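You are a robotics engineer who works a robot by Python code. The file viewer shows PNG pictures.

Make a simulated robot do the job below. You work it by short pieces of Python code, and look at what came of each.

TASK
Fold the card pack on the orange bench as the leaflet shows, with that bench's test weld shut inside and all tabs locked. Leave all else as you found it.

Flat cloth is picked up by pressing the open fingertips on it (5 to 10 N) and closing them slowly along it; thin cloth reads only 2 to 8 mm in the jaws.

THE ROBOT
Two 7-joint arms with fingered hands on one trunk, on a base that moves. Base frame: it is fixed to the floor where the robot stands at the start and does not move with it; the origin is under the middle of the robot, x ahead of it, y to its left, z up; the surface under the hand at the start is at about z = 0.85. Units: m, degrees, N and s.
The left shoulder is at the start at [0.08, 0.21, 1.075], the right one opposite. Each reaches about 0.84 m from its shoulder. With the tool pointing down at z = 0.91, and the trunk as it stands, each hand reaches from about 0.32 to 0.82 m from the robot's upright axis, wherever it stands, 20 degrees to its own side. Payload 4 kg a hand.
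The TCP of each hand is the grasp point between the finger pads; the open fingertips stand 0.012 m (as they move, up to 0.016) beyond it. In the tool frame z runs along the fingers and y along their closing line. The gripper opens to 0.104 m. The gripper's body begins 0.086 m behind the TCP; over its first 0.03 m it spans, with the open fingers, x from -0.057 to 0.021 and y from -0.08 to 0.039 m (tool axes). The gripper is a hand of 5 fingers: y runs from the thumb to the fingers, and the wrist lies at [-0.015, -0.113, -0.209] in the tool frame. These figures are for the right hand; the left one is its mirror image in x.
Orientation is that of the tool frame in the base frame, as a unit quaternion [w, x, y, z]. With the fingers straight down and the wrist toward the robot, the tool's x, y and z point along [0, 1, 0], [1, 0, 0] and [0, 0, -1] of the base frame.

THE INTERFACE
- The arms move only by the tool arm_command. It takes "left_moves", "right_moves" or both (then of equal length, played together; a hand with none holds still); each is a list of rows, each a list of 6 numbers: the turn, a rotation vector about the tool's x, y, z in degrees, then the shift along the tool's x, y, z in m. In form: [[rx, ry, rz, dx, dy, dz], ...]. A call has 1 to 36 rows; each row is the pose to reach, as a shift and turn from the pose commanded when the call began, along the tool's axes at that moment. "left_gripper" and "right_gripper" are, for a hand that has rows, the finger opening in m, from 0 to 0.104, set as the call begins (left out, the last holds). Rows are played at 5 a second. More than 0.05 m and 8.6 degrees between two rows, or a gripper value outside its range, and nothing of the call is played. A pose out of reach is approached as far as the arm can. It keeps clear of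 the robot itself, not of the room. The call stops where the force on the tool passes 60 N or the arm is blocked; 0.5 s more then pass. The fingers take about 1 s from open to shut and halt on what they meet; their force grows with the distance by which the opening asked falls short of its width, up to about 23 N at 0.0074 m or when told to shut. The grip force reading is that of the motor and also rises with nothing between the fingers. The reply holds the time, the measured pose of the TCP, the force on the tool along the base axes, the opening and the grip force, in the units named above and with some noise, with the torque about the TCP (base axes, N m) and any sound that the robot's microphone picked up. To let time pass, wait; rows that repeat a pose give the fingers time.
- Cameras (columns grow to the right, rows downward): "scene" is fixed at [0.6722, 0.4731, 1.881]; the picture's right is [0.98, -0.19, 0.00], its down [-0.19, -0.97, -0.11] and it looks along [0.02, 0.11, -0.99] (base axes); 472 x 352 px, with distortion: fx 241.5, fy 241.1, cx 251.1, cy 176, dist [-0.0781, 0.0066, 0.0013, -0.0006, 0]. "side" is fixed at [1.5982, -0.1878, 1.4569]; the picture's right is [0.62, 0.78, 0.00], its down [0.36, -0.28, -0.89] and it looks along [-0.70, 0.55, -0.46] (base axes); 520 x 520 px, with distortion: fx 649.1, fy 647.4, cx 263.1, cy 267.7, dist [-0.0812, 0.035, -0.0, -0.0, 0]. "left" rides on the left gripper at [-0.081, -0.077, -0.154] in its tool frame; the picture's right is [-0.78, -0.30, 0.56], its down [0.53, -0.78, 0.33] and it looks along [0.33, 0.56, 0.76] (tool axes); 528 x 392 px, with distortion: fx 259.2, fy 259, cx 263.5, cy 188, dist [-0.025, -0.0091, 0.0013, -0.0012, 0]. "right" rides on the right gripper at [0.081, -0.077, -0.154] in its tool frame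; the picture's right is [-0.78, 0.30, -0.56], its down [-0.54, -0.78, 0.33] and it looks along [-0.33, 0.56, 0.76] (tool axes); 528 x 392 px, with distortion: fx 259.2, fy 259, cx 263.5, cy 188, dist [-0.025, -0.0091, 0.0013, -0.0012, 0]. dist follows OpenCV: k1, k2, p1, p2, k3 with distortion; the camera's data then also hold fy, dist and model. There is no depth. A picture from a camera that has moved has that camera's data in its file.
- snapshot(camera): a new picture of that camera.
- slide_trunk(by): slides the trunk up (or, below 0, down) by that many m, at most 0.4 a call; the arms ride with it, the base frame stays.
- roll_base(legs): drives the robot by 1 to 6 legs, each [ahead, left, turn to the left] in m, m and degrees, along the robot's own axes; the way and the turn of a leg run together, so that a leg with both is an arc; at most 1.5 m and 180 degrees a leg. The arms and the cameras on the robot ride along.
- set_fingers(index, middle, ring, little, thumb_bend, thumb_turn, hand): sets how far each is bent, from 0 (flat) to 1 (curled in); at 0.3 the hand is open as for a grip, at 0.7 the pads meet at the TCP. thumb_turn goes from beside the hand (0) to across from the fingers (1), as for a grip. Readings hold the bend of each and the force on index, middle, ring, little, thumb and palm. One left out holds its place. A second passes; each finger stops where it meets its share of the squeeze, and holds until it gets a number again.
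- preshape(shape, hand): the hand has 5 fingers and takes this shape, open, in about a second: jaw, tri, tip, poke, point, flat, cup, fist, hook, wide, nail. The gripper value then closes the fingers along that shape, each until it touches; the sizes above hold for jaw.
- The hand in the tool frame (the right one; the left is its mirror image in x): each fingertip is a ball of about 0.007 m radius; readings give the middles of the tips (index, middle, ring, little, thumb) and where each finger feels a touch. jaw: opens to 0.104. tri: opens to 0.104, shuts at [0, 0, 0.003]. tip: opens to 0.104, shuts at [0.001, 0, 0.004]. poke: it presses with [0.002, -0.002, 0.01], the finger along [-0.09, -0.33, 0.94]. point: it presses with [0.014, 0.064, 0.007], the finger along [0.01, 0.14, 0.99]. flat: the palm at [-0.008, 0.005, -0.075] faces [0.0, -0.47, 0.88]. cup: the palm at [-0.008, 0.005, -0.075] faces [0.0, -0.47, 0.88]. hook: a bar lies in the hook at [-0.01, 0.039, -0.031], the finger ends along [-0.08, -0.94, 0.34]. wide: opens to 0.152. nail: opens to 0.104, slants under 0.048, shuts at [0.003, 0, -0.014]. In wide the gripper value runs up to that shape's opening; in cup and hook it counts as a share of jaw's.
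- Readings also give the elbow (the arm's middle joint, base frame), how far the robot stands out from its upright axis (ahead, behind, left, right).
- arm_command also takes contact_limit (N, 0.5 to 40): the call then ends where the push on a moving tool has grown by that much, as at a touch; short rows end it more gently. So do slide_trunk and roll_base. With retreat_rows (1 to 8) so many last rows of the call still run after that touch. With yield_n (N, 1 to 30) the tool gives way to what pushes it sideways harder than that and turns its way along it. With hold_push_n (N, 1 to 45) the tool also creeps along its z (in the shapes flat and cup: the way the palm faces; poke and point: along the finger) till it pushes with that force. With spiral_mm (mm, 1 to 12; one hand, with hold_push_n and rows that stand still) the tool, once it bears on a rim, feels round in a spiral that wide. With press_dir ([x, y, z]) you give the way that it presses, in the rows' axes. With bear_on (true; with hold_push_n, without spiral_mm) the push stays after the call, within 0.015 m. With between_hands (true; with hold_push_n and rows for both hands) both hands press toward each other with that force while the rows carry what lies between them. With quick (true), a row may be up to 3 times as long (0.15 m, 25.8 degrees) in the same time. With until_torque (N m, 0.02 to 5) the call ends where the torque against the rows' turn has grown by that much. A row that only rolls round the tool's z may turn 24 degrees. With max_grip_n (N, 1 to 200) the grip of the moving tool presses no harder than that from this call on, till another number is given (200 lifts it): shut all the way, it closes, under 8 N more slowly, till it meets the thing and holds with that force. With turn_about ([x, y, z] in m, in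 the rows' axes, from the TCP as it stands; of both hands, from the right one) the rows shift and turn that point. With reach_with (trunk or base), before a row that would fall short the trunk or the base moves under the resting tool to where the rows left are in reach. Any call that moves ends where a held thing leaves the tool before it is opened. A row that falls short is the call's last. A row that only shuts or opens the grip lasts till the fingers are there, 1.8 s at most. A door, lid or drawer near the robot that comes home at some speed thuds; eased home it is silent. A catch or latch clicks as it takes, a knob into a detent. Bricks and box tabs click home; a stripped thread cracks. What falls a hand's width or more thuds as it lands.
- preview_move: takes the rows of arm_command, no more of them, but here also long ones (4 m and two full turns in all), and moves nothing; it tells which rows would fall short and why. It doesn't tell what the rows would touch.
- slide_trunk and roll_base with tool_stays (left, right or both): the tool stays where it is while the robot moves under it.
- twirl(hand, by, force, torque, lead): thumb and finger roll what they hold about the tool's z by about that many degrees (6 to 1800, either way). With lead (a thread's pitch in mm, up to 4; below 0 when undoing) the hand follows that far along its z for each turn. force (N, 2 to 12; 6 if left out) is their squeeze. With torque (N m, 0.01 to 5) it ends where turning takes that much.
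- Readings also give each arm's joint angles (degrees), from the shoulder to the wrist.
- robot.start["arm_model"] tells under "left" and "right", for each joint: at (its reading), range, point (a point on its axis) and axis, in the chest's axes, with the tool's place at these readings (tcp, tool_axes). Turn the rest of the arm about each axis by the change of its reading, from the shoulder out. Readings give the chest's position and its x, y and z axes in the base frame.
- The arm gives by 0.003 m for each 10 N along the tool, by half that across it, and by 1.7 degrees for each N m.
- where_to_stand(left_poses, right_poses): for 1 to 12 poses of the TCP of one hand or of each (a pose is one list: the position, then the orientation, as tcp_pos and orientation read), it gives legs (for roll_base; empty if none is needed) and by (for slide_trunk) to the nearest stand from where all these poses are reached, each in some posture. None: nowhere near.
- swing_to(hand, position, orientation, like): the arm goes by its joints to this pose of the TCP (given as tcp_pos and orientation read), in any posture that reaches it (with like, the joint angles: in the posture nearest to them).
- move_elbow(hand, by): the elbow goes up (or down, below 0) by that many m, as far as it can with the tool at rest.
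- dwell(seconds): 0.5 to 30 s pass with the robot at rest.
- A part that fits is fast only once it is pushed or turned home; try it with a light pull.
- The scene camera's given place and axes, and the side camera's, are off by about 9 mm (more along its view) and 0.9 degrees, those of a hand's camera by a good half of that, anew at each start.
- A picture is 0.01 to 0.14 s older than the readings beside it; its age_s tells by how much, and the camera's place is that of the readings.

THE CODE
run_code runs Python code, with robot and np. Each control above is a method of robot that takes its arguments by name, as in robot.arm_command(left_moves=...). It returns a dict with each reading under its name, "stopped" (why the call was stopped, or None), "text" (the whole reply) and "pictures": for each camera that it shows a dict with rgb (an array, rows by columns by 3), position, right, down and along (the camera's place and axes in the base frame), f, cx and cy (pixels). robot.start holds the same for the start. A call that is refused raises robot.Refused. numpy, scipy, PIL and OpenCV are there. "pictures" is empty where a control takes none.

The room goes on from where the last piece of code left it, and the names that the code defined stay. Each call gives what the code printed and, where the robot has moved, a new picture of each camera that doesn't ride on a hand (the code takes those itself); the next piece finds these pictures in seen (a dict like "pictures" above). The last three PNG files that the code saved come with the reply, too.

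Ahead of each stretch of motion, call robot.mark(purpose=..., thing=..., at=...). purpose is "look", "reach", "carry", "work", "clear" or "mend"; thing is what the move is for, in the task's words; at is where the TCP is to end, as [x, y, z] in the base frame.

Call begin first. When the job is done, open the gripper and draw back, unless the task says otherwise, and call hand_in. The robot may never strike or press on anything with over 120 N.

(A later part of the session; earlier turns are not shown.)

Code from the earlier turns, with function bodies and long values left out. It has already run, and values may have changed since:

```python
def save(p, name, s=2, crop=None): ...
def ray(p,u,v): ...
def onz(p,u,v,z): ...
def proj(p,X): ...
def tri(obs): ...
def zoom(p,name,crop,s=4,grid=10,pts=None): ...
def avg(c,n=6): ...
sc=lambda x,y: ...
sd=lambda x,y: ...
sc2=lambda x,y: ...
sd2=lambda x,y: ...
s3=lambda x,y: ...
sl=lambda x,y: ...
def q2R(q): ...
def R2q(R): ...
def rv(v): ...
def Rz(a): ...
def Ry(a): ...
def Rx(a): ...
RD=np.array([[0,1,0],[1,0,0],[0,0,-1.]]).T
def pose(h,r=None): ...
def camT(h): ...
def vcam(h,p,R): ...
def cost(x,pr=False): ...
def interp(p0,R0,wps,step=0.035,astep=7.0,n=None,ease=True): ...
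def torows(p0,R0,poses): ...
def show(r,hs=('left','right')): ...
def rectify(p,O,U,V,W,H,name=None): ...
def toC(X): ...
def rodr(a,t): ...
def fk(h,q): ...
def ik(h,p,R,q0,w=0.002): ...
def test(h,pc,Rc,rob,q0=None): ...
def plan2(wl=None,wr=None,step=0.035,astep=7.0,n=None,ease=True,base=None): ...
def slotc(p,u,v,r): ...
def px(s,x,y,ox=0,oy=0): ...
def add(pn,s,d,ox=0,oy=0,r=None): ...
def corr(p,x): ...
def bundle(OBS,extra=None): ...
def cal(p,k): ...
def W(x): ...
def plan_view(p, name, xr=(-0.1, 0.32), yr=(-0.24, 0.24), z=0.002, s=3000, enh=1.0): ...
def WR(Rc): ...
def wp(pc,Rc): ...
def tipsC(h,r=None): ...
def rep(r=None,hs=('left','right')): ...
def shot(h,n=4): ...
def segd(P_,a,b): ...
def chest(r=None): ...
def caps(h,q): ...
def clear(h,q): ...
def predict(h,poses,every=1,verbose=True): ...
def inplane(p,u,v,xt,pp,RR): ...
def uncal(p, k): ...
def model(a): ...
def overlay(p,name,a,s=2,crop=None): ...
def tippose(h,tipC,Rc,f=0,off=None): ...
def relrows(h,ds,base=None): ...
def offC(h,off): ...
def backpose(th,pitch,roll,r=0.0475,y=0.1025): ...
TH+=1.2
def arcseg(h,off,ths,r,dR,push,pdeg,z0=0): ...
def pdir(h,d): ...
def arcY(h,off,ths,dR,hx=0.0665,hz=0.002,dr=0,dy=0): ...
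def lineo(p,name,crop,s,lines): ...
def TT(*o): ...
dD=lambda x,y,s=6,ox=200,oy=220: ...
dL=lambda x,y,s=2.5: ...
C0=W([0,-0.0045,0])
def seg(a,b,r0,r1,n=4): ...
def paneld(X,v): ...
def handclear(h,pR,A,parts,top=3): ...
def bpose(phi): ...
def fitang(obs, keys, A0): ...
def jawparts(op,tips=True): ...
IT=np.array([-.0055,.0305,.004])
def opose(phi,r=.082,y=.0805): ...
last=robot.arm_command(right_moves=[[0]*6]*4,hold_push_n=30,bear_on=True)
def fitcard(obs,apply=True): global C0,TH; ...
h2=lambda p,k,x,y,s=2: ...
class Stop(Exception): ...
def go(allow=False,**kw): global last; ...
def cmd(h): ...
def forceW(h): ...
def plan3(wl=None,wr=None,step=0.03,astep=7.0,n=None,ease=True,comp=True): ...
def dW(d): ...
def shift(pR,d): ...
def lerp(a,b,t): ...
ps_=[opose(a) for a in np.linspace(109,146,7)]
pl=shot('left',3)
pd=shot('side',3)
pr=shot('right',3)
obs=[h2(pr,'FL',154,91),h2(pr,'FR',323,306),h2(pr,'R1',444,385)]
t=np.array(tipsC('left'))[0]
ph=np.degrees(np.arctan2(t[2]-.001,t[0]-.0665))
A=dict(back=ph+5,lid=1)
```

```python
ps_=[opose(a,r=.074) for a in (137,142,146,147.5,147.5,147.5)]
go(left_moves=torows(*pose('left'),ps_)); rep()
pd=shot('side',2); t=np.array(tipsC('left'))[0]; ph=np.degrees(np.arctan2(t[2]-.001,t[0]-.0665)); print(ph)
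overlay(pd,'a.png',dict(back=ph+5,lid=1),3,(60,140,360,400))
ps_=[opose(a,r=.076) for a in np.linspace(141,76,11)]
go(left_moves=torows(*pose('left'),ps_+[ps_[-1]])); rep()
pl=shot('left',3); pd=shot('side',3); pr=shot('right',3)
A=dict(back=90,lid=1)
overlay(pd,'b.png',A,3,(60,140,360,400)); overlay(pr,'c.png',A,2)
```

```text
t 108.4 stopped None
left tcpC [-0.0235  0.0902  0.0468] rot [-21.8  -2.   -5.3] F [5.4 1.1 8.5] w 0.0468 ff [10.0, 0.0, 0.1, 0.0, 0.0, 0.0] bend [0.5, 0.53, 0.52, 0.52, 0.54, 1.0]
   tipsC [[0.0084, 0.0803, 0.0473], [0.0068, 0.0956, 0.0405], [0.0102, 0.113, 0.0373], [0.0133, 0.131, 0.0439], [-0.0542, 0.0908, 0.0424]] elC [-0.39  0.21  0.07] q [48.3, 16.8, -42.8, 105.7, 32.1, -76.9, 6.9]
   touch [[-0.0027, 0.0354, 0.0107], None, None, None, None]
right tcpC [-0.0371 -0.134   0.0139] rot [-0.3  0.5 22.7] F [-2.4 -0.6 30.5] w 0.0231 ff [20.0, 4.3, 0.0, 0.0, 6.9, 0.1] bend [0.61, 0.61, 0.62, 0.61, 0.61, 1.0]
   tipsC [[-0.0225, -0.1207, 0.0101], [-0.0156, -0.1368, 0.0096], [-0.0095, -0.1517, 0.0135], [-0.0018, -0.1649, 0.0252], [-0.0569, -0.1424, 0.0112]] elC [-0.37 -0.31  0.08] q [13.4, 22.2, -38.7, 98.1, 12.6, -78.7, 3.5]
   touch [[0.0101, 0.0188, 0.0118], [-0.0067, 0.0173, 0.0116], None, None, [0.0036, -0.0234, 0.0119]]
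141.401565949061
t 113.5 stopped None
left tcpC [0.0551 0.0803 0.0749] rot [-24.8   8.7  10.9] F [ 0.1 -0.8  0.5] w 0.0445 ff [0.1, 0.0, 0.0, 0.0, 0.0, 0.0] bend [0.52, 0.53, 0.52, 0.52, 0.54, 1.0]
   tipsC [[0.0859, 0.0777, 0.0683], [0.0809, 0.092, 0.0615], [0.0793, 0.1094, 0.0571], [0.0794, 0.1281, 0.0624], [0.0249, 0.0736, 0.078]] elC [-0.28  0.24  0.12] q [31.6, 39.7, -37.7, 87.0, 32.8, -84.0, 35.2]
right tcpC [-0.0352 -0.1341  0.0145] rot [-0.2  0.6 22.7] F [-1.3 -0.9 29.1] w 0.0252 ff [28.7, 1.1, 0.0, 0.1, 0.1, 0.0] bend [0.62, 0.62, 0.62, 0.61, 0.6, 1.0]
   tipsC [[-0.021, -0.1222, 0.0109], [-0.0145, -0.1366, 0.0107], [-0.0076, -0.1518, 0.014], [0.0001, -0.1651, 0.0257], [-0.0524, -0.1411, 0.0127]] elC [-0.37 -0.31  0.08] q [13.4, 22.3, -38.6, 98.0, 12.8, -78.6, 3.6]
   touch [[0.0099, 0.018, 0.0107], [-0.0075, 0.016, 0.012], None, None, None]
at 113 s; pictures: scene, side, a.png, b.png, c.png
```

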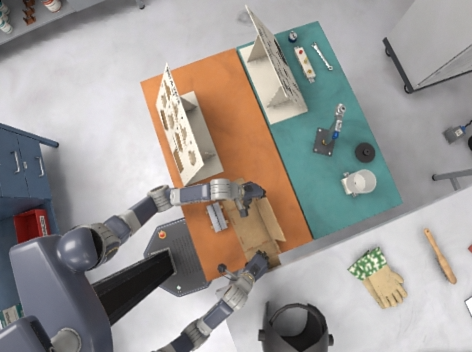

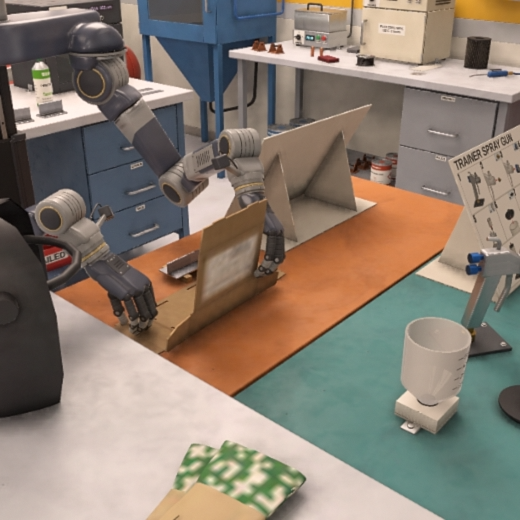

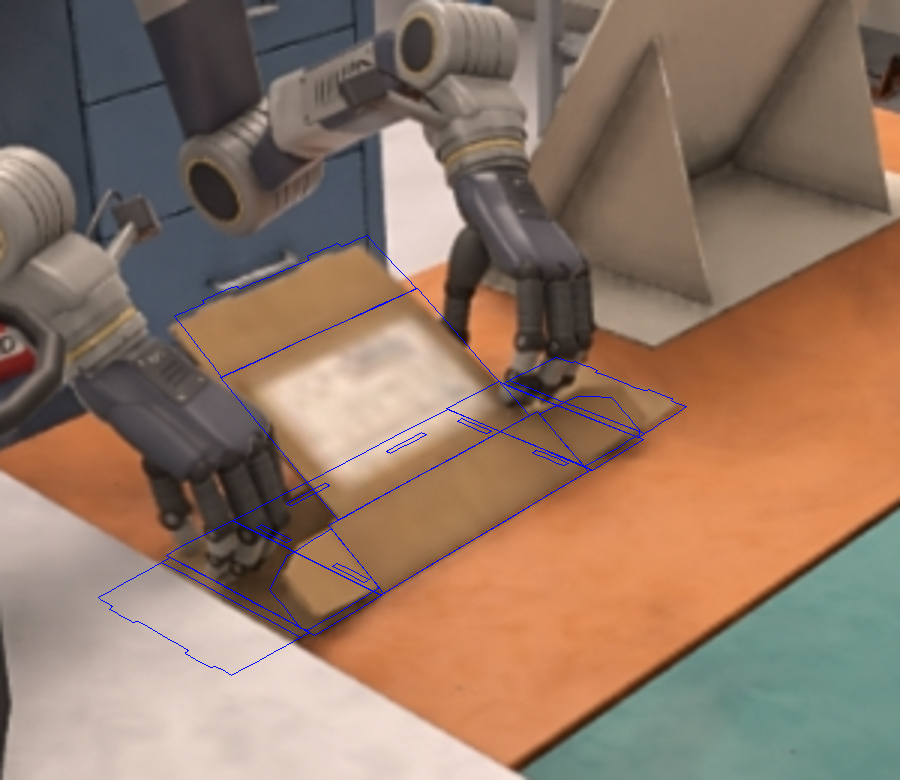

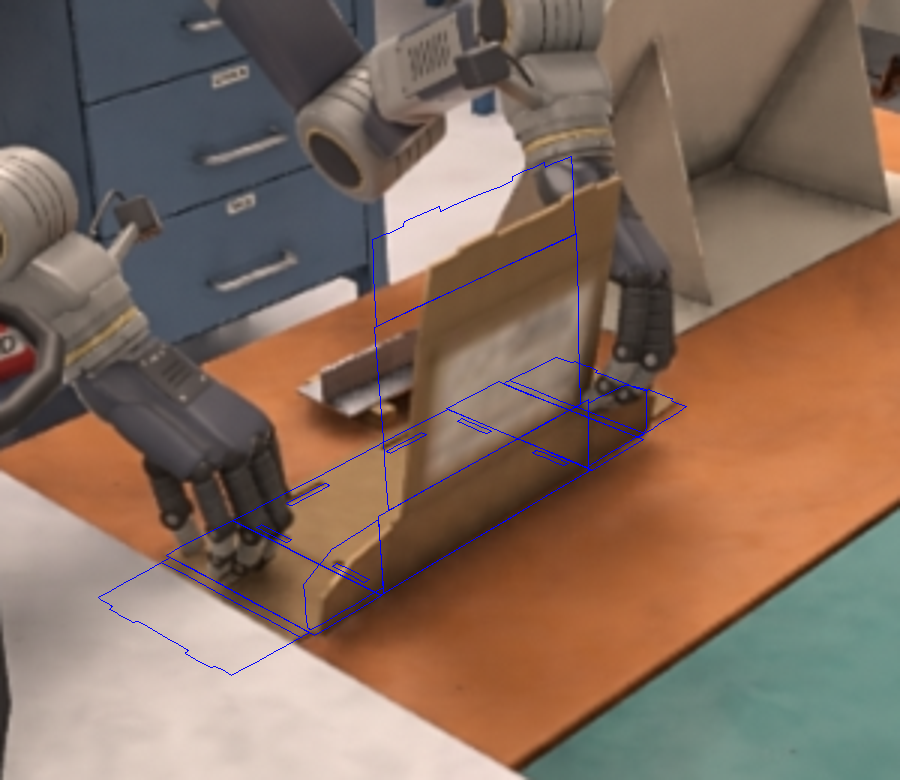

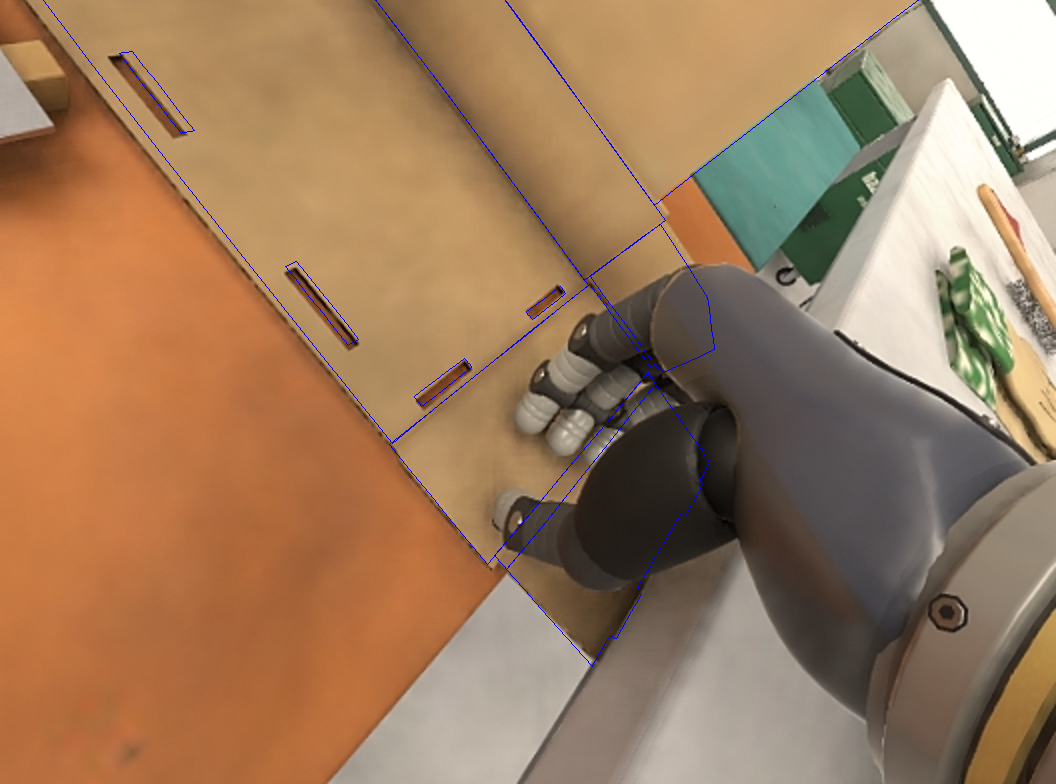

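```python
obs=[h2(pr,'FL',147,96),h2(pr,'FR',319,309),h2(pr,'R1',445,387),h2(pr,'R2',545,302)]
_=fitcard(obs); rep(hs=('left',))
t=np.array(tipsC('left'))[0]; ph=np.degrees(np.arctan2(t[2]-.001,t[0]-.0665)); print(ph,np.hypot(t[2]-.001,t[0]-.0665))
A=dict(back=80,lid=0)
overlay(pl,'a.png',A,2); overlay(pd,'b.png',A,3,(60,140,360,400))
print(last['left_finger forces'], last.get('left_touch'), last.get('left_mean force'))
```

```text
card moved [-0.0029 -0.0003  1.0435] res [ 0.1  0.7  0.2  0.1 -0.7 -1.   0.   0.5]
C0 [0.6498 0.3954 0.8003] TH 13.2022292258941
t 113.5 stopped None
left tcpC [0.0595 0.0796 0.0749] rot [-24.8   8.9   9.8] F [ 0.1 -0.8  0.5] w 0.0445 ff [0.1, 0.0, 0.0, 0.0, 0.0, 0.0] bend [0.52, 0.53, 0.52, 0.52, 0.54, 1.0]
   tipsC [[0.0902, 0.0764, 0.0683], [0.0855, 0.0908, 0.0615], [0.0841, 0.1082, 0.0571], [0.0846, 0.1269, 0.0624], [0.0292, 0.0734, 0.078]] elC [-0.28  0.25  0.12] q [31.6, 39.7, -37.7, 87.0, 32.8, -84.0, 35.2]
70.62121622702358 0.07138426462196994
[0.1, 0.0, 0.0, 0.0, 0.0, 0.0] None None
at 113 s; pictures: a.png, b.png
```

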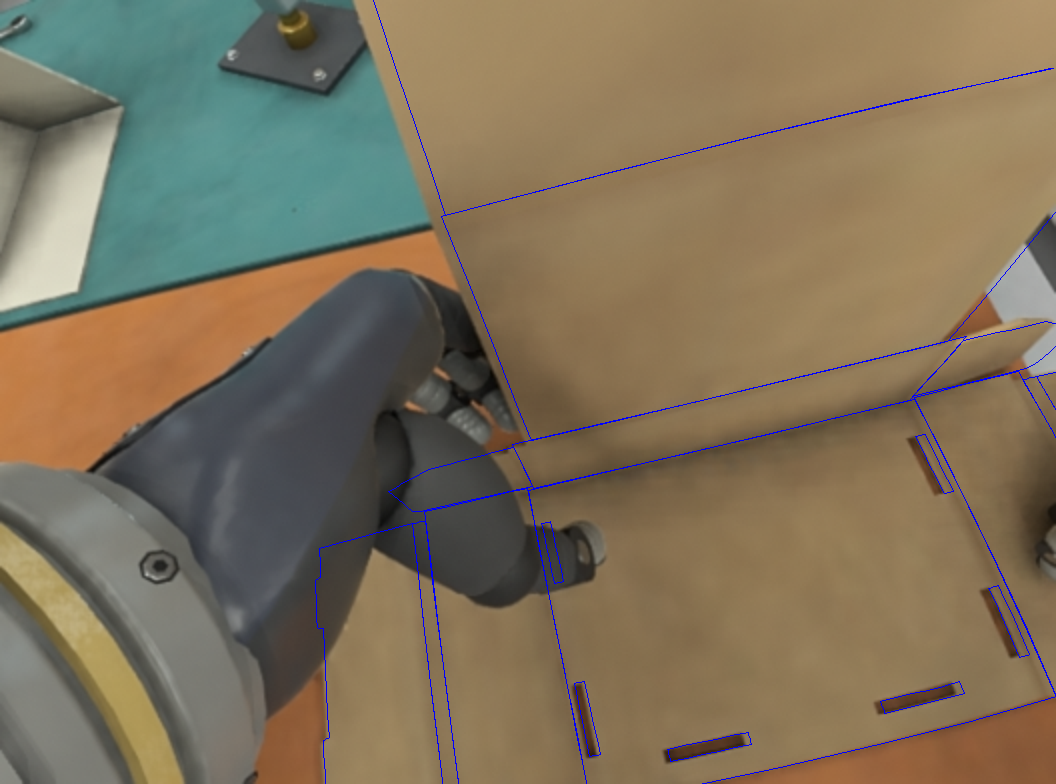

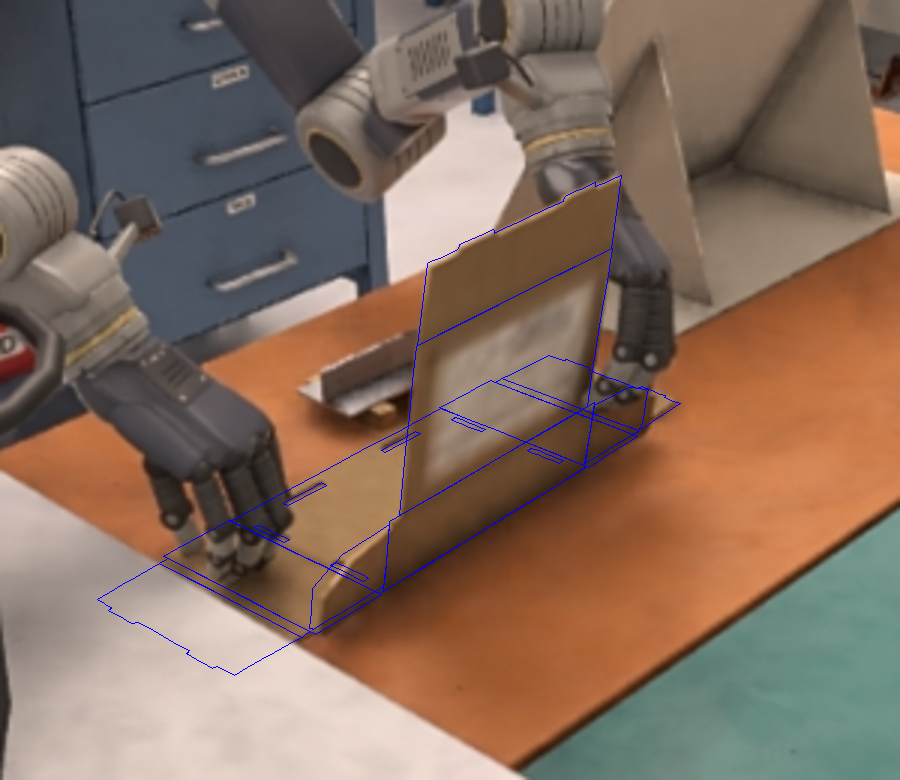

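```python
print(IT, last['trunk travel left (down, up)'], last['right_fingertips'])
Cref,THref=np.array([0.6611,0.4061,0.8003]),11.24
def toRef(X): return Rz(THref).T@(np.array(X)-Cref)
print('card in ref',toRef(C0),TH-THref)
def earpt(side,psi,beta,d=0.040,hh=0.033):
    s=1 if side=='L' else -1
    b=np.radians(beta); up=np.array([np.cos(b),0,np.sin(b)]); n=np.array([-np.sin(b),0,np.cos(b)])
    return np.array([0.0665,s*0.095,0.001])+hh*up+d*(np.cos(np.radians(psi))*np.array([0,s,0])+np.sin(np.radians(psi))*n)
def Ror(h,yaw,pitch,roll):
    s=1 if h=='left' else -1
    return Rz(s*yaw)@Rx(-s*roll)@Ry(pitch)@RD
def idxoff(h,op): return np.array([-0.006 if h=='left' else 0.006,op/2+0.0075,0.004])
def earpose(h,psi,beta,o,op=0.045,d=0.040,hh=0.033):
    R=Ror(h,*o); t=earpt('L' if h=='left' else 'R',psi,beta,d,hh)
    return wp(t-R@idxoff(h,op),R)
jp=jawparts(0.045); jq={k:v for k,v in jp.items() if k not in('idx_tip',)}
print(jp.keys())
sched=[(-25,80),(0,92),(30,92),(60,86),(90,80),(115,74),(138,68)]
for o in [(10,10,10),(25,10,10),(25,0,15),(35,5,15),(20,20,15)]:
    print(o)
    for psi,beta in sched:
        A=dict(back=beta,earL=min(150,psi+12.5))
        print('  ',psi,handclear('left',earpose('left',psi,beta,o),A,jq,top=4))
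```

```text
[-0.0055  0.0305  0.004 ] [-0.539, 0.301] [[0.0055, 0.0177, 0.0034], [-0.0103, 0.0181, 0.0036], [-0.027, 0.0186, 0.0003], [-0.0422, 0.0205, -0.0114], [0.0002, -0.0186, 0.002]]
card in ref [-0.0132 -0.0082  0.    ] 1.9622292258941005
dict_keys(['idx_up', 'idx_tip', 'mid_up', 'mid_tip', 'ring_up', 'ring_tip', 'little_up', 'little_tip', 'th', 'palm', 'wrist', 'cam'])
(10, 10, 10)
   -25 [(-0.005, 'mid_tip', 'earL'), (0.002, 'ring_tip', 'earL'), (0.006, 'mid_up', 'earL'), (0.009, 'idx_up', 'earL')]
   0 [(0.002, 'mid_tip', 'earL'), (0.008, 'ring_tip', 'earL'), (0.014, 'idx_up', 'earL'), (0.015, 'mid_up', 'earL')]
   30 [(0.01, 'mid_tip', 'earL'), (0.013, 'idx_up', 'earL'), (0.02, 'ring_tip', 'earL'), (0.022, 'mid_up', 'earL')]
   60 [(0.009, 'idx_up', 'earL'), (0.016, 'mid_tip', 'earL'), (0.024, 'mid_up', 'earL'), (0.025, 'ring_tip', 'wL')]
   90 [(0.004, 'idx_up', 'earL'), (0.018, 'mid_tip', 'earL'), (0.02, 'mid_up', 'earL'), (0.029, 'ring_tip', 'wL')]
   115 [(0.001, 'idx_up', 'earL'), (0.014, 'mid_up', 'earL'), (0.015, 'mid_tip', 'earL'), (0.029, 'ring_up', 'earL')]
   138 [(-0.002, 'idx_up', 'earL'), (0.008, 'mid_up', 'earL'), (0.01, 'mid_tip', 'earL'), (0.018, 'ring_up', 'earL')]
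(25, 10, 10)
   -25 [(-0.007, 'mid_tip', 'earL'), (0.001, 'mid_up', 'earL'), (0.004, 'ring_tip', 'earL'), (0.007, 'idx_up', 'earL')]
   0 [(-0.003, 'mid_tip', 'earL'), (0.003, 'ring_tip', 'earL'), (0.01, 'mid_up', 'earL'), (0.013, 'idx_up', 'earL')]
   30 [(0.006, 'mid_tip', 'earL'), (0.014, 'idx_up', 'earL'), (0.014, 'ring_tip', 'earL'), (0.019, 'mid_up', 'earL')]
   60 [(0.011, 'idx_up', 'earL'), (0.014, 'mid_tip', 'earL'), (0.023, 'mid_up', 'earL'), (0.025, 'ring_tip', 'wL')]
   90 [(0.007, 'idx_up', 'earL'), (0.017, 'mid_tip', 'earL'), (0.023, 'mid_up', 'earL'), (0.029, 'ring_tip', 'wL')]
   115 [(0.004, 'idx_up', 'earL'), (0.017, 'mid_tip', 'earL'), (0.019, 'mid_up', 'earL'), (0.031, 'ring_tip', 'wL')]
   138 [(0.001, 'idx_up', 'earL'), (0.013, 'mid_tip', 'earL'), (0.013, 'mid_up', 'earL'), (0.026, 'ring_tip', 'earL')]
(25, 0, 15)
   -25 [(-0.007, 'mid_tip', 'earL'), (-0.001, 'mid_up', 'earL'), (0.004, 'idx_up', 'earL'), (0.004, 'ring_tip', 'earL')]
   0 [(-0.003, 'mid_tip', 'earL'), (0.003, 'ring_tip', 'earL'), (0.008, 'mid_up', 'earL'), (0.01, 'idx_up', 'earL')]
   30 [(0.006, 'mid_tip', 'earL'), (0.012, 'idx_up', 'earL'), (0.013, 'ring_tip', 'earL'), (0.017, 'mid_up', 'earL')]
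   60 [(0.011, 'idx_up', 'earL'), (0.013, 'mid_tip', 'earL'), (0.022, 'mid_up', 'earL'), (0.022, 'ring_tip', 'wL')]
   90 [(0.008, 'idx_up', 'earL'), (0.017, 'mid_tip', 'earL'), (0.024, 'mid_up', 'earL'), (0.026, 'ring_tip', 'wL')]
   115 [(0.006, 'idx_up', 'earL'), (0.016, 'mid_tip', 'earL'), (0.021, 'mid_up', 'earL'), (0.029, 'ring_tip', 'wL')]
   138 [(0.005, 'idx_up', 'earL'), (0.012, 'mid_tip', 'earL'), (0.016, 'mid_up', 'earL'), (0.025, 'ring_tip', 'earL')]
(35, 5, 15)
   -25 [(-0.005, 'mid_tip', 'earL'), (-0.002, 'mid_up', 'earL'), (0.003, 'idx_up', 'earL'), (0.007, 'ring_tip', 'earL')]
   0 [(-0.005, 'mid_tip', 'earL'), (0.002, 'ring_tip', 'earL'), (0.005, 'mid_up', 'earL'), (0.01, 'idx_up', 'earL')]
   30 [(0.003, 'mid_tip', 'earL'), (0.009, 'ring_tip', 'earL'), (0.013, 'idx_up', 'earL'), (0.015, 'mid_up', 'earL')]
   60 [(0.011, 'mid_tip', 'earL'), (0.012, 'idx_up', 'earL'), (0.022, 'mid_up', 'earL'), (0.022, 'ring_tip', 'earL')]
   90 [(0.01, 'idx_up', 'earL'), (0.016, 'mid_tip', 'earL'), (0.025, 'mid_up', 'earL'), (0.026, 'ring_tip', 'wL')]
   115 [(0.008, 'idx_up', 'earL'), (0.016, 'mid_tip', 'earL'), (0.023, 'mid_up', 'earL'), (0.029, 'ring_tip', 'wL')]
   138 [(0.005, 'idx_up', 'earL'), (0.013, 'mid_tip', 'earL'), (0.018, 'mid_up', 'earL'), (0.027, 'ring_tip', 'base')]
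(20, 20, 15)
   -25 [(-0.007, 'mid_tip', 'earL'), (0.002, 'ring_tip', 'earL'), (0.003, 'mid_up', 'earL'), (0.009, 'idx_up', 'earL')]
   0 [(-0.001, 'mid_tip', 'earL'), (0.005, 'ring_tip', 'earL'), (0.009, 'cam', 'flap'), (0.014, 'mid_up', 'earL')]
   30 [(0.007, 'mid_tip', 'earL'), (0.016, 'idx_up', 'earL'), (0.016, 'ring_tip', 'earL'), (0.022, 'mid_up', 'earL')]
   60 [(0.013, 'idx_up', 'earL'), (0.014, 'mid_tip', 'earL'), (0.022, 'ring_tip', 'wL'), (0.026, 'mid_up', 'earL')]
   90 [(0.007, 'idx_up', 'earL'), (0.017, 'mid_tip', 'earL'), (0.023, 'mid_up', 'earL'), (0.026, 'ring_tip', 'wL')]
   115 [(0.002, 'idx_up', 'earL'), (0.016, 'mid_tip', 'earL'), (0.017, 'mid_up', 'earL'), (0.028, 'ring_tip', 'wL')]
   138 [(-0.002, 'idx_up', 'earL'), (0.009, 'mid_up', 'earL'), (0.011, 'mid_tip', 'earL'), (0.02, 'ring_up', 'back')]
at 113 s; pictures: none, as the robot has not moved
```

```python
Dw=Rz(THref)@np.array([0.035,0.027,0]); D=Rz(TH).T@Dw; print(D)
pre=shift(earpose('left',-30,80,(10,5,12),hh=0.036),D+[0.006,-0.002,0])
robot.mark(purpose='carry',thing='card pack: slide it clear of the weld and the white table',at=[round(float(v),3) for v in shift(pose('right'),D)[0]])
pc=cmd('right'); n=8
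Rend=Rz(-2)@Rz(TH)@Rz(22.7)@Ry(-2.0)@Rz(-22.7)@Rz(-TH)@pc[1]
from scipy.spatial.transform import Rotation as Ro, Slerp
def slerp(Ra,Rb,t): return Slerp([0,1],Ro.from_matrix([Ra,Rb]))([t]).as_matrix()[0]
ts=[0.04,0.15,0.32,0.52,0.72,0.88,0.97,1]
posesR=[(pc[0]+Dw*t+np.array([0,0,0.004*min(1,t*4)]),slerp(pc[1],Rend,min(1,t*2))) for t in ts]
pl0=pose('left')
posesL=interp(*pl0,[shift(pl0,[0.028,0.03,0.0]),pre],0.03,7,n)
for q,t in zip(posesL,ts):
    print(handclear('left',(q[0]-Dw*t,q[1]),dict(back=80,earL=-8),jp,top=2))
predict('left',posesL,4)
```

```text
[0.0359 0.0258 0.    ]
[(0.004, 'ring_tip', 'earL'), (0.007, 'idx_tip', 'lid')]
[(0.009, 'ring_tip', 'earL'), (0.011, 'little_tip', 'earL')]
[(0.012, 'ring_tip', 'earL'), (0.016, 'little_tip', 'earL')]
[(0.008, 'ring_tip', 'earL'), (0.013, 'mid_tip', 'earL')]
[(0.005, 'ring_tip', 'earL'), (0.009, 'mid_tip', 'earL')]
[(0.003, 'ring_tip', 'earL'), (0.007, 'mid_tip', 'earL')]
[(0.004, 'ring_tip', 'earL'), (0.008, 'mid_tip', 'earL')]
[(0.006, 'ring_tip', 'earL'), (0.009, 'mid_tip', 'earL')]
3 [0.09  0.117 0.069] err 0.000 0.0 [ 33.  44. -36.  78.  35. -80.  29.] [(np.float64(0.024), 'fore', 'stand'), (np.float64(0.046), 'wrist', 'stand')]
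7 [0.104 0.155 0.038] err 0.000 0.0 [ 34.  43. -41.  75.  26. -75.  25.] [(np.float64(0.02), 'fore', 'stand'), (np.float64(0.047), 'wrist', 'stand')]
at 113 s; pictures: none, as the robot has not moved
```

```python
pre=shift(earpose('left',-30,80,(12,5,5),hh=0.036),D+[0.008,-0.003,0])
posesL=interp(*pl0,[shift(pl0,[0.030,0.028,0.0]),pre],0.03,7,n)
print([handclear('left',(q[0]-Dw*t,q[1]),dict(back=80,earL=-8),jp,top=1)[0] for q,t in zip(posesL,ts)])
_=predict('left',posesL,4)
go(left_moves=torows(*pl0,posesL+[posesL[-1]]),right_moves=torows(*pc,posesR+[posesR[-1]])); rep()
pr=shot('right',4); pl=shot('left',4)
zoom(pl,'a.png',(0,0,528,392),2,grid=20)
zoom(pr,'b.png',(0,0,528,392),2,grid=20)
```

```text
[(0.005, 'ring_tip', 'earL'), (0.013, 'ring_tip', 'earL'), (0.016, 'ring_tip', 'earL'), (0.011, 'ring_tip', 'earL'), (0.007, 'ring_tip', 'earL'), (0.005, 'ring_tip', 'earL'), (0.004, 'ring_tip', 'earL'), (0.006, 'ring_tip', 'earL')]
3 [0.094 0.119 0.066] err 0.000 0.0 [ 32.  45. -38.  77.  32. -81.  30.] [(np.float64(0.029), 'fore', 'stand'), (np.float64(0.055), 'wrist', 'stand')]
7 [0.106 0.153 0.039] err 0.000 0.0 [ 32.  46. -44.  75.  20. -78.  30.] [(np.float64(0.036), 'fore', 'stand'), (np.float64(0.067), 'elbow', 'stand')]
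t 115.8 stopped None
left tcpC [0.1053 0.1523 0.0385] rot [-5.4  4.5 11.6] F [-0.4 -0.9  0. ] w 0.0445 ff [0.0, 0.0, 0.0, 0.0, 0.1, 0.1] bend [0.52, 0.53, 0.52, 0.52, 0.54, 1.0]
   tipsC [[0.1363, 0.1518, 0.0326], [0.1315, 0.1677, 0.0308], [0.1299, 0.1856, 0.0325], [0.1297, 0.2014, 0.0438], [0.0751, 0.1451, 0.038]] elC [-0.26  0.26  0.14] q [32.0, 45.1, -44.5, 75.8, 19.8, -78.3, 30.4]
right tcpC [-0.0001 -0.1079  0.0136] rot [ 0.  -0.4 19.8] F [-4.8 -3.1 25.6] w 0.0228 ff [24.0, 1.2, 0.1, 0.1, 0.1, 0.0] bend [0.63, 0.63, 0.62, 0.61, 0.62, 1.0]
   tipsC [[0.0139, -0.0966, 0.0101], [0.0193, -0.1119, 0.0108], [0.0265, -0.127, 0.0135], [0.0334, -0.1406, 0.0252], [-0.0127, -0.111, 0.0125]] elC [-0.34 -0.3   0.09] q [7.6, 28.5, -38.2, 89.7, 12.0, -74.9, 10.0]
   touch [[0.0099, 0.0168, 0.0111], [-0.0075, 0.0156, 0.0115], None, None, None]
at 116 s; pictures: scene, side, a.png, b.png
```

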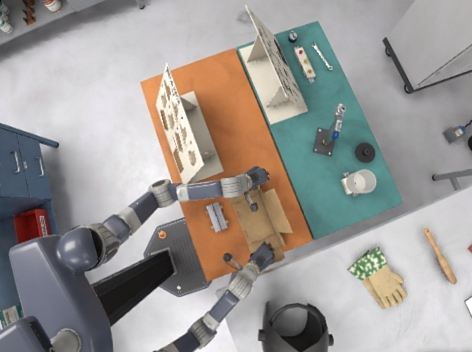

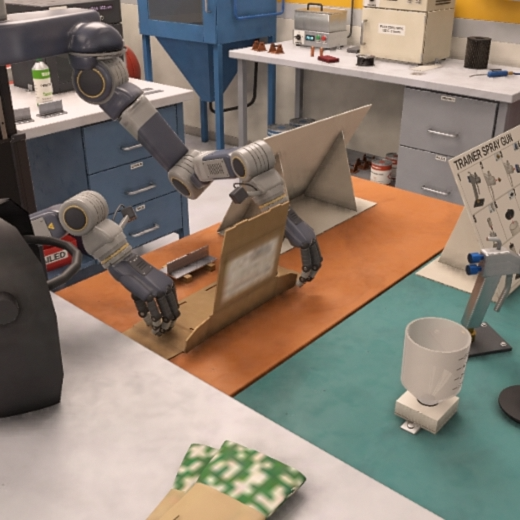

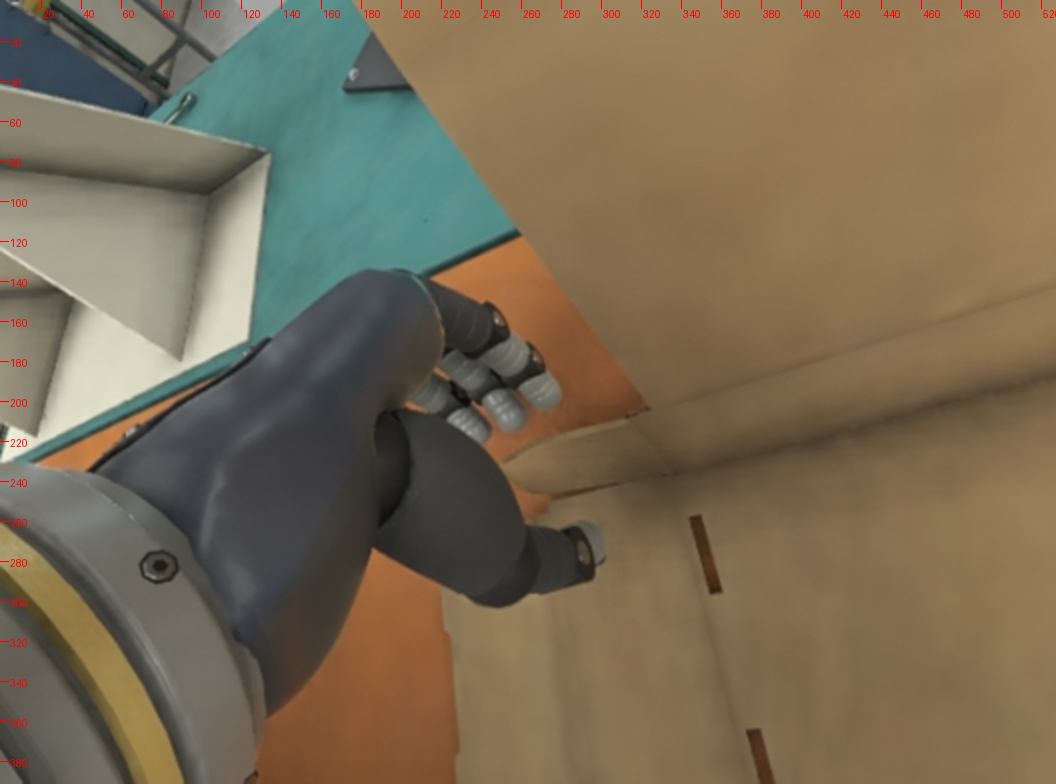

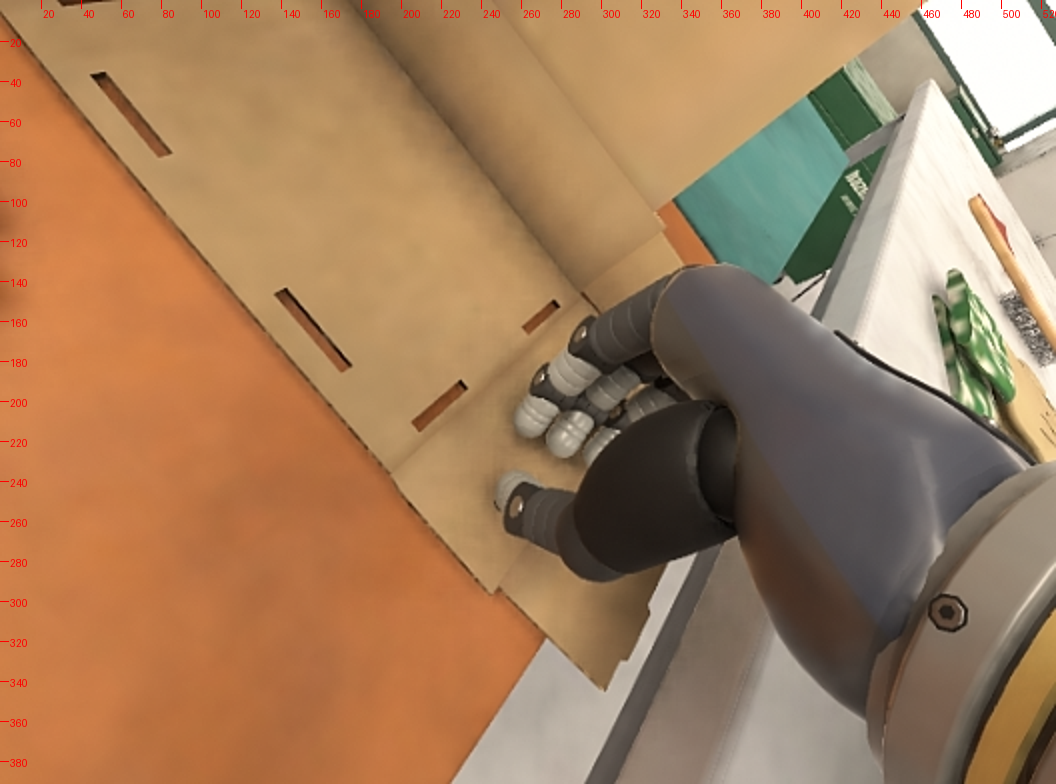

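```python
obs=[h2(pr,'FL',131,114),h2(pr,'FR',313,330),h2(pr,'R1',440,406),h2(pr,'R2',541,317),h2(pl,'L2',706,555)]
_=fitcard(obs); rep()
print('card in ref',toRef(C0),TH-THref)
A=dict(back=79,earL=-8,earR=-8)
pd=shot('side',3)
overlay(pl,'a.png',A,2); overlay(pd,'b.png',A,3,(60,140,360,400)); overlay(pr,'c.png',A,2)
```

```text
card moved [ 0.0301  0.0204 -0.776 ] res [-0.4  0.7 -0.6 -0.3  0.  -1.3 -0.2 -0.6  1.6 -0.5]
C0 [0.6744 0.4222 0.8003] TH 12.426230271149976
t 115.8 stopped None
left tcpC [0.0734 0.133  0.0385] rot [-5.5  4.4 12.3] F [-0.4 -0.9  0. ] w 0.0445 ff [0.0, 0.0, 0.0, 0.0, 0.1, 0.1] bend [0.52, 0.53, 0.52, 0.52, 0.54, 1.0]
   tipsC [[0.1044, 0.1329, 0.0326], [0.0994, 0.1487, 0.0308], [0.0976, 0.1665, 0.0325], [0.0971, 0.1823, 0.0438], [0.0433, 0.1254, 0.038]] elC [-0.29  0.24  0.14] q [32.0, 45.1, -44.5, 75.8, 19.8, -78.3, 30.4]
right tcpC [-0.0285 -0.1286  0.0136] rot [ 0.  -0.4 20.6] F [-4.8 -3.1 25.6] w 0.0228 ff [24.0, 1.2, 0.1, 0.1, 0.1, 0.0] bend [0.63, 0.63, 0.62, 0.61, 0.62, 1.0]
   tipsC [[-0.0146, -0.1172, 0.0101], [-0.009, -0.1324, 0.0108], [-0.0016, -0.1474, 0.0135], [0.0055, -0.161, 0.0252], [-0.041, -0.132, 0.0125]] elC [-0.36 -0.33  0.09] q [7.6, 28.5, -38.2, 89.7, 12.0, -74.9, 10.0]
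   touch [[0.0099, 0.0168, 0.0111], [-0.0075, 0.0156, 0.0115], None, None, None]
card in ref [0.0162 0.0132 0.    ] 1.1862302711499755
at 116 s; pictures: a.png, b.png, c.png
```

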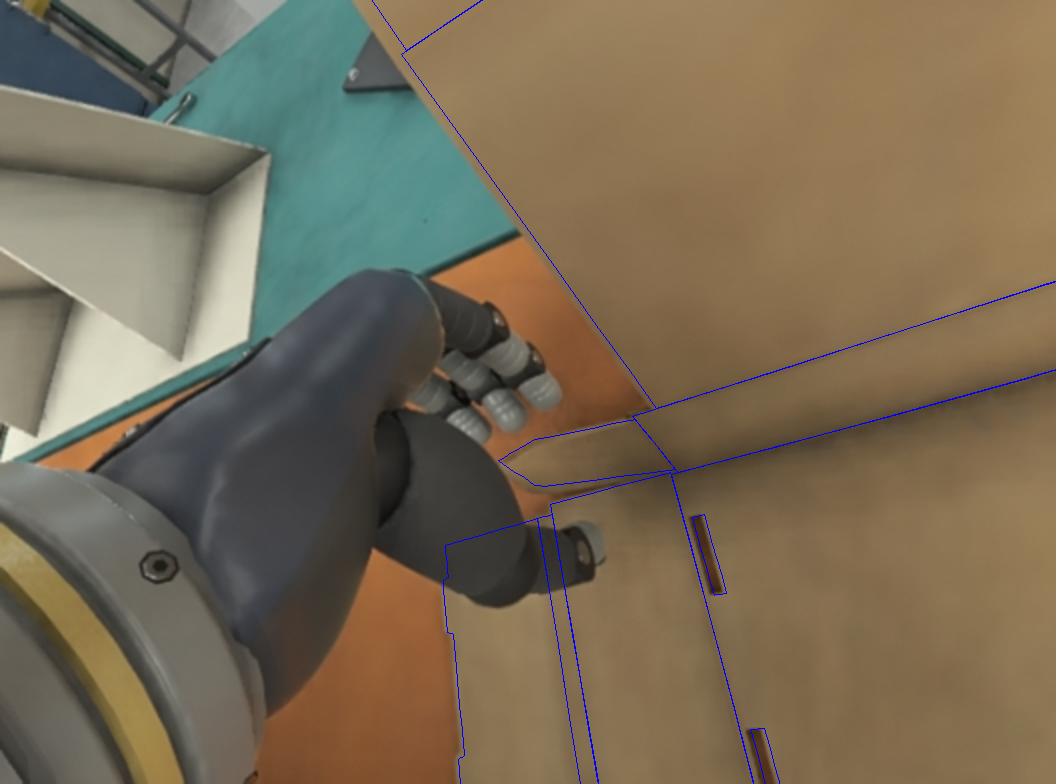

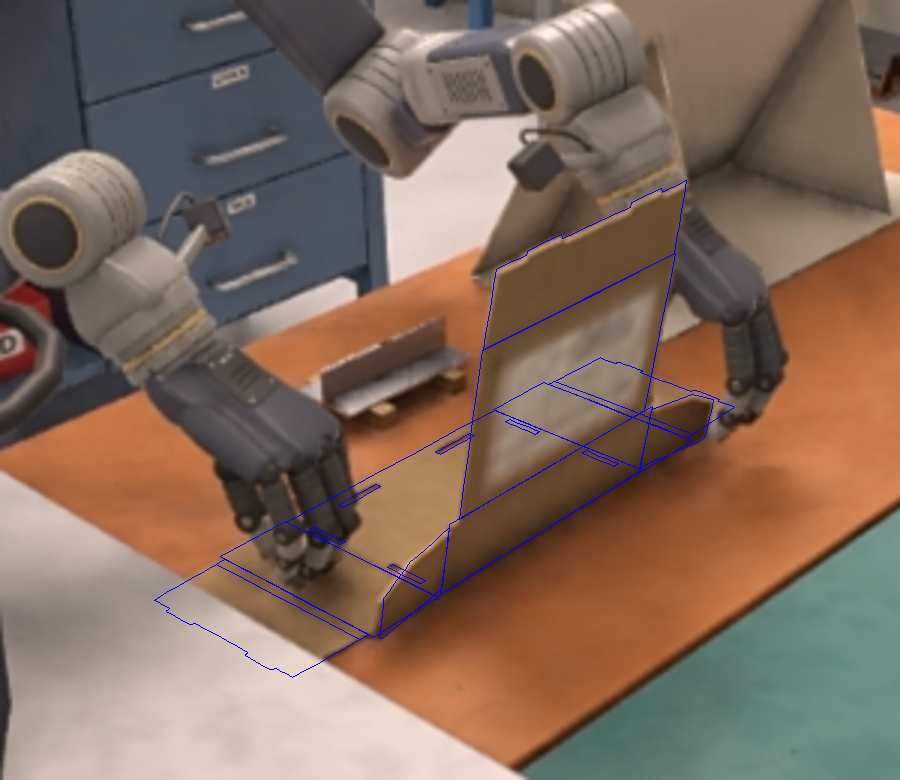

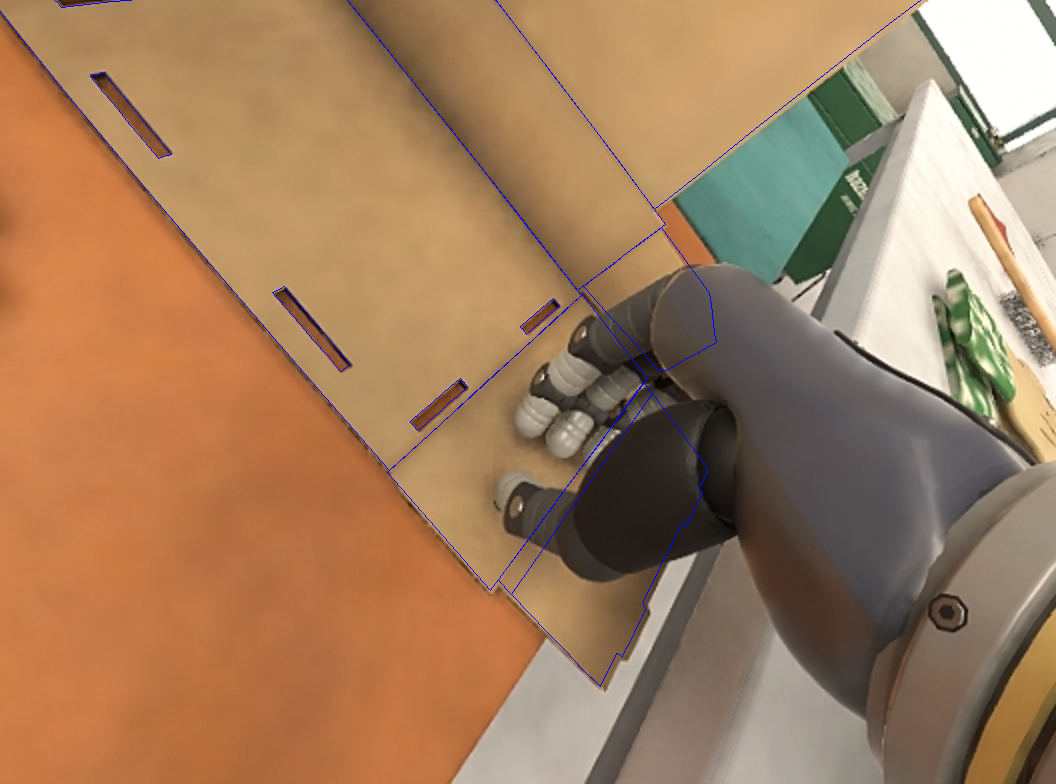

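```python
def earo(psi):
    t=np.clip((psi+10)/120,0,1); return (12+14*t,5-5*t,5+9*t)
def earb(psi): return float(np.interp(psi,[-25,0,30,60,90,115,140],[80,90,91,86,80,74,68]))
def rot_about(pR,ptC,Rc):
    Rw=Rz(TH)@Rc@Rz(-TH); c=W(ptC); return (c+Rw@(pR[0]-c),Rw@pR[1])
psis=[-25,-18,-8,4,18,33,48,63,78,90,90]
PL=[earpose('left',a,earb(a),earo(a)) for a in psis]
pc=cmd('right'); it=np.array(tipsC('right'))[0]
PR=[rot_about(pc,it-[0,0,0.007],Rz(22)@Ry(-4*min(1,(i+1)/2))@Rz(-22)) for i in range(len(PL))]
_=predict('left',PL,5)
robot.mark(purpose='work',thing='card pack: fold the left ear in',at=[round(float(v),3) for v in earpose('left',138,68,earo(138))[0]])
go(left_moves=torows(*pose('left'),PL),right_moves=torows(*pc,PR)); rep()
pr=shot('right',3); pl=shot('left',3); pd=shot('side',3)
A=dict(back=80,earL=102,earR=-8)
overlay(pl,'a.png',A,2); overlay(pd,'b.png',A,3,(60,140,360,400)); overlay(pr,'c.png',A,2)
```

```text
4 [0.023 0.132 0.039] err 0.000 0.0 [ 38.  36. -46.  90.  16. -82.  32.] [(np.float64(0.055), 'fore', 'stand'), (np.float64(0.062), 'wrist', 'stand')]
9 [0.003 0.089 0.043] err 0.000 0.0 [ 35.  28. -48.  98.   5. -83.  47.] [(np.float64(0.1), 'fore', 'stand'), (np.float64(0.105), 'wrist', 'stand')]
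10 [0.003 0.089 0.043] err 0.000 0.0 [ 35.  28. -48.  98.   5. -83.  47.] [(np.float64(0.1), 'fore', 'stand'), (np.float64(0.105), 'wrist', 'stand')]
t 119.0 stopped None
left tcpC [0.0034 0.0898 0.045 ] rot [-12.7  -1.6  23.9] F [ 0.5  1.  -0.2] w 0.0451 ff [0.8, 0.0, 0.0, 0.0, 0.1, 0.0] bend [0.53, 0.52, 0.52, 0.52, 0.54, 1.0]
   tipsC [[0.033, 0.0958, 0.0423], [0.0264, 0.1099, 0.038], [0.0208, 0.1271, 0.0374], [0.0158, 0.1434, 0.0467], [-0.0243, 0.0759, 0.0425]] elC [-0.35  0.21  0.1 ] q [35.2, 28.7, -47.8, 98.9, 5.2, -83.6, 47.9]
   touch [[-0.0128, 0.0281, 0.0054], None, None, None, None]
right tcpC [-0.0278 -0.1269  0.0155] rot [ 0.7 -4.  20.4] F [ 5.9  5.3 27.9] w 0.0247 ff [0.1, 0.1, 0.0, 0.0, 27.2, 0.0] bend [0.61, 0.61, 0.62, 0.61, 0.61, 1.0]
   tipsC [[-0.0131, -0.1153, 0.013], [-0.0063, -0.1303, 0.0134], [-0.0009, -0.1457, 0.0165], [0.0054, -0.1595, 0.0283], [-0.0437, -0.1322, 0.012]] elC [-0.38 -0.33  0.09] q [8.5, 25.7, -38.6, 91.9, 10.1, -71.0, 9.7]
   touch [None, None, None, None, [0.0043, -0.0191, 0.0113]]
at 119 s; pictures: scene, side, a.png, b.png, c.png
```

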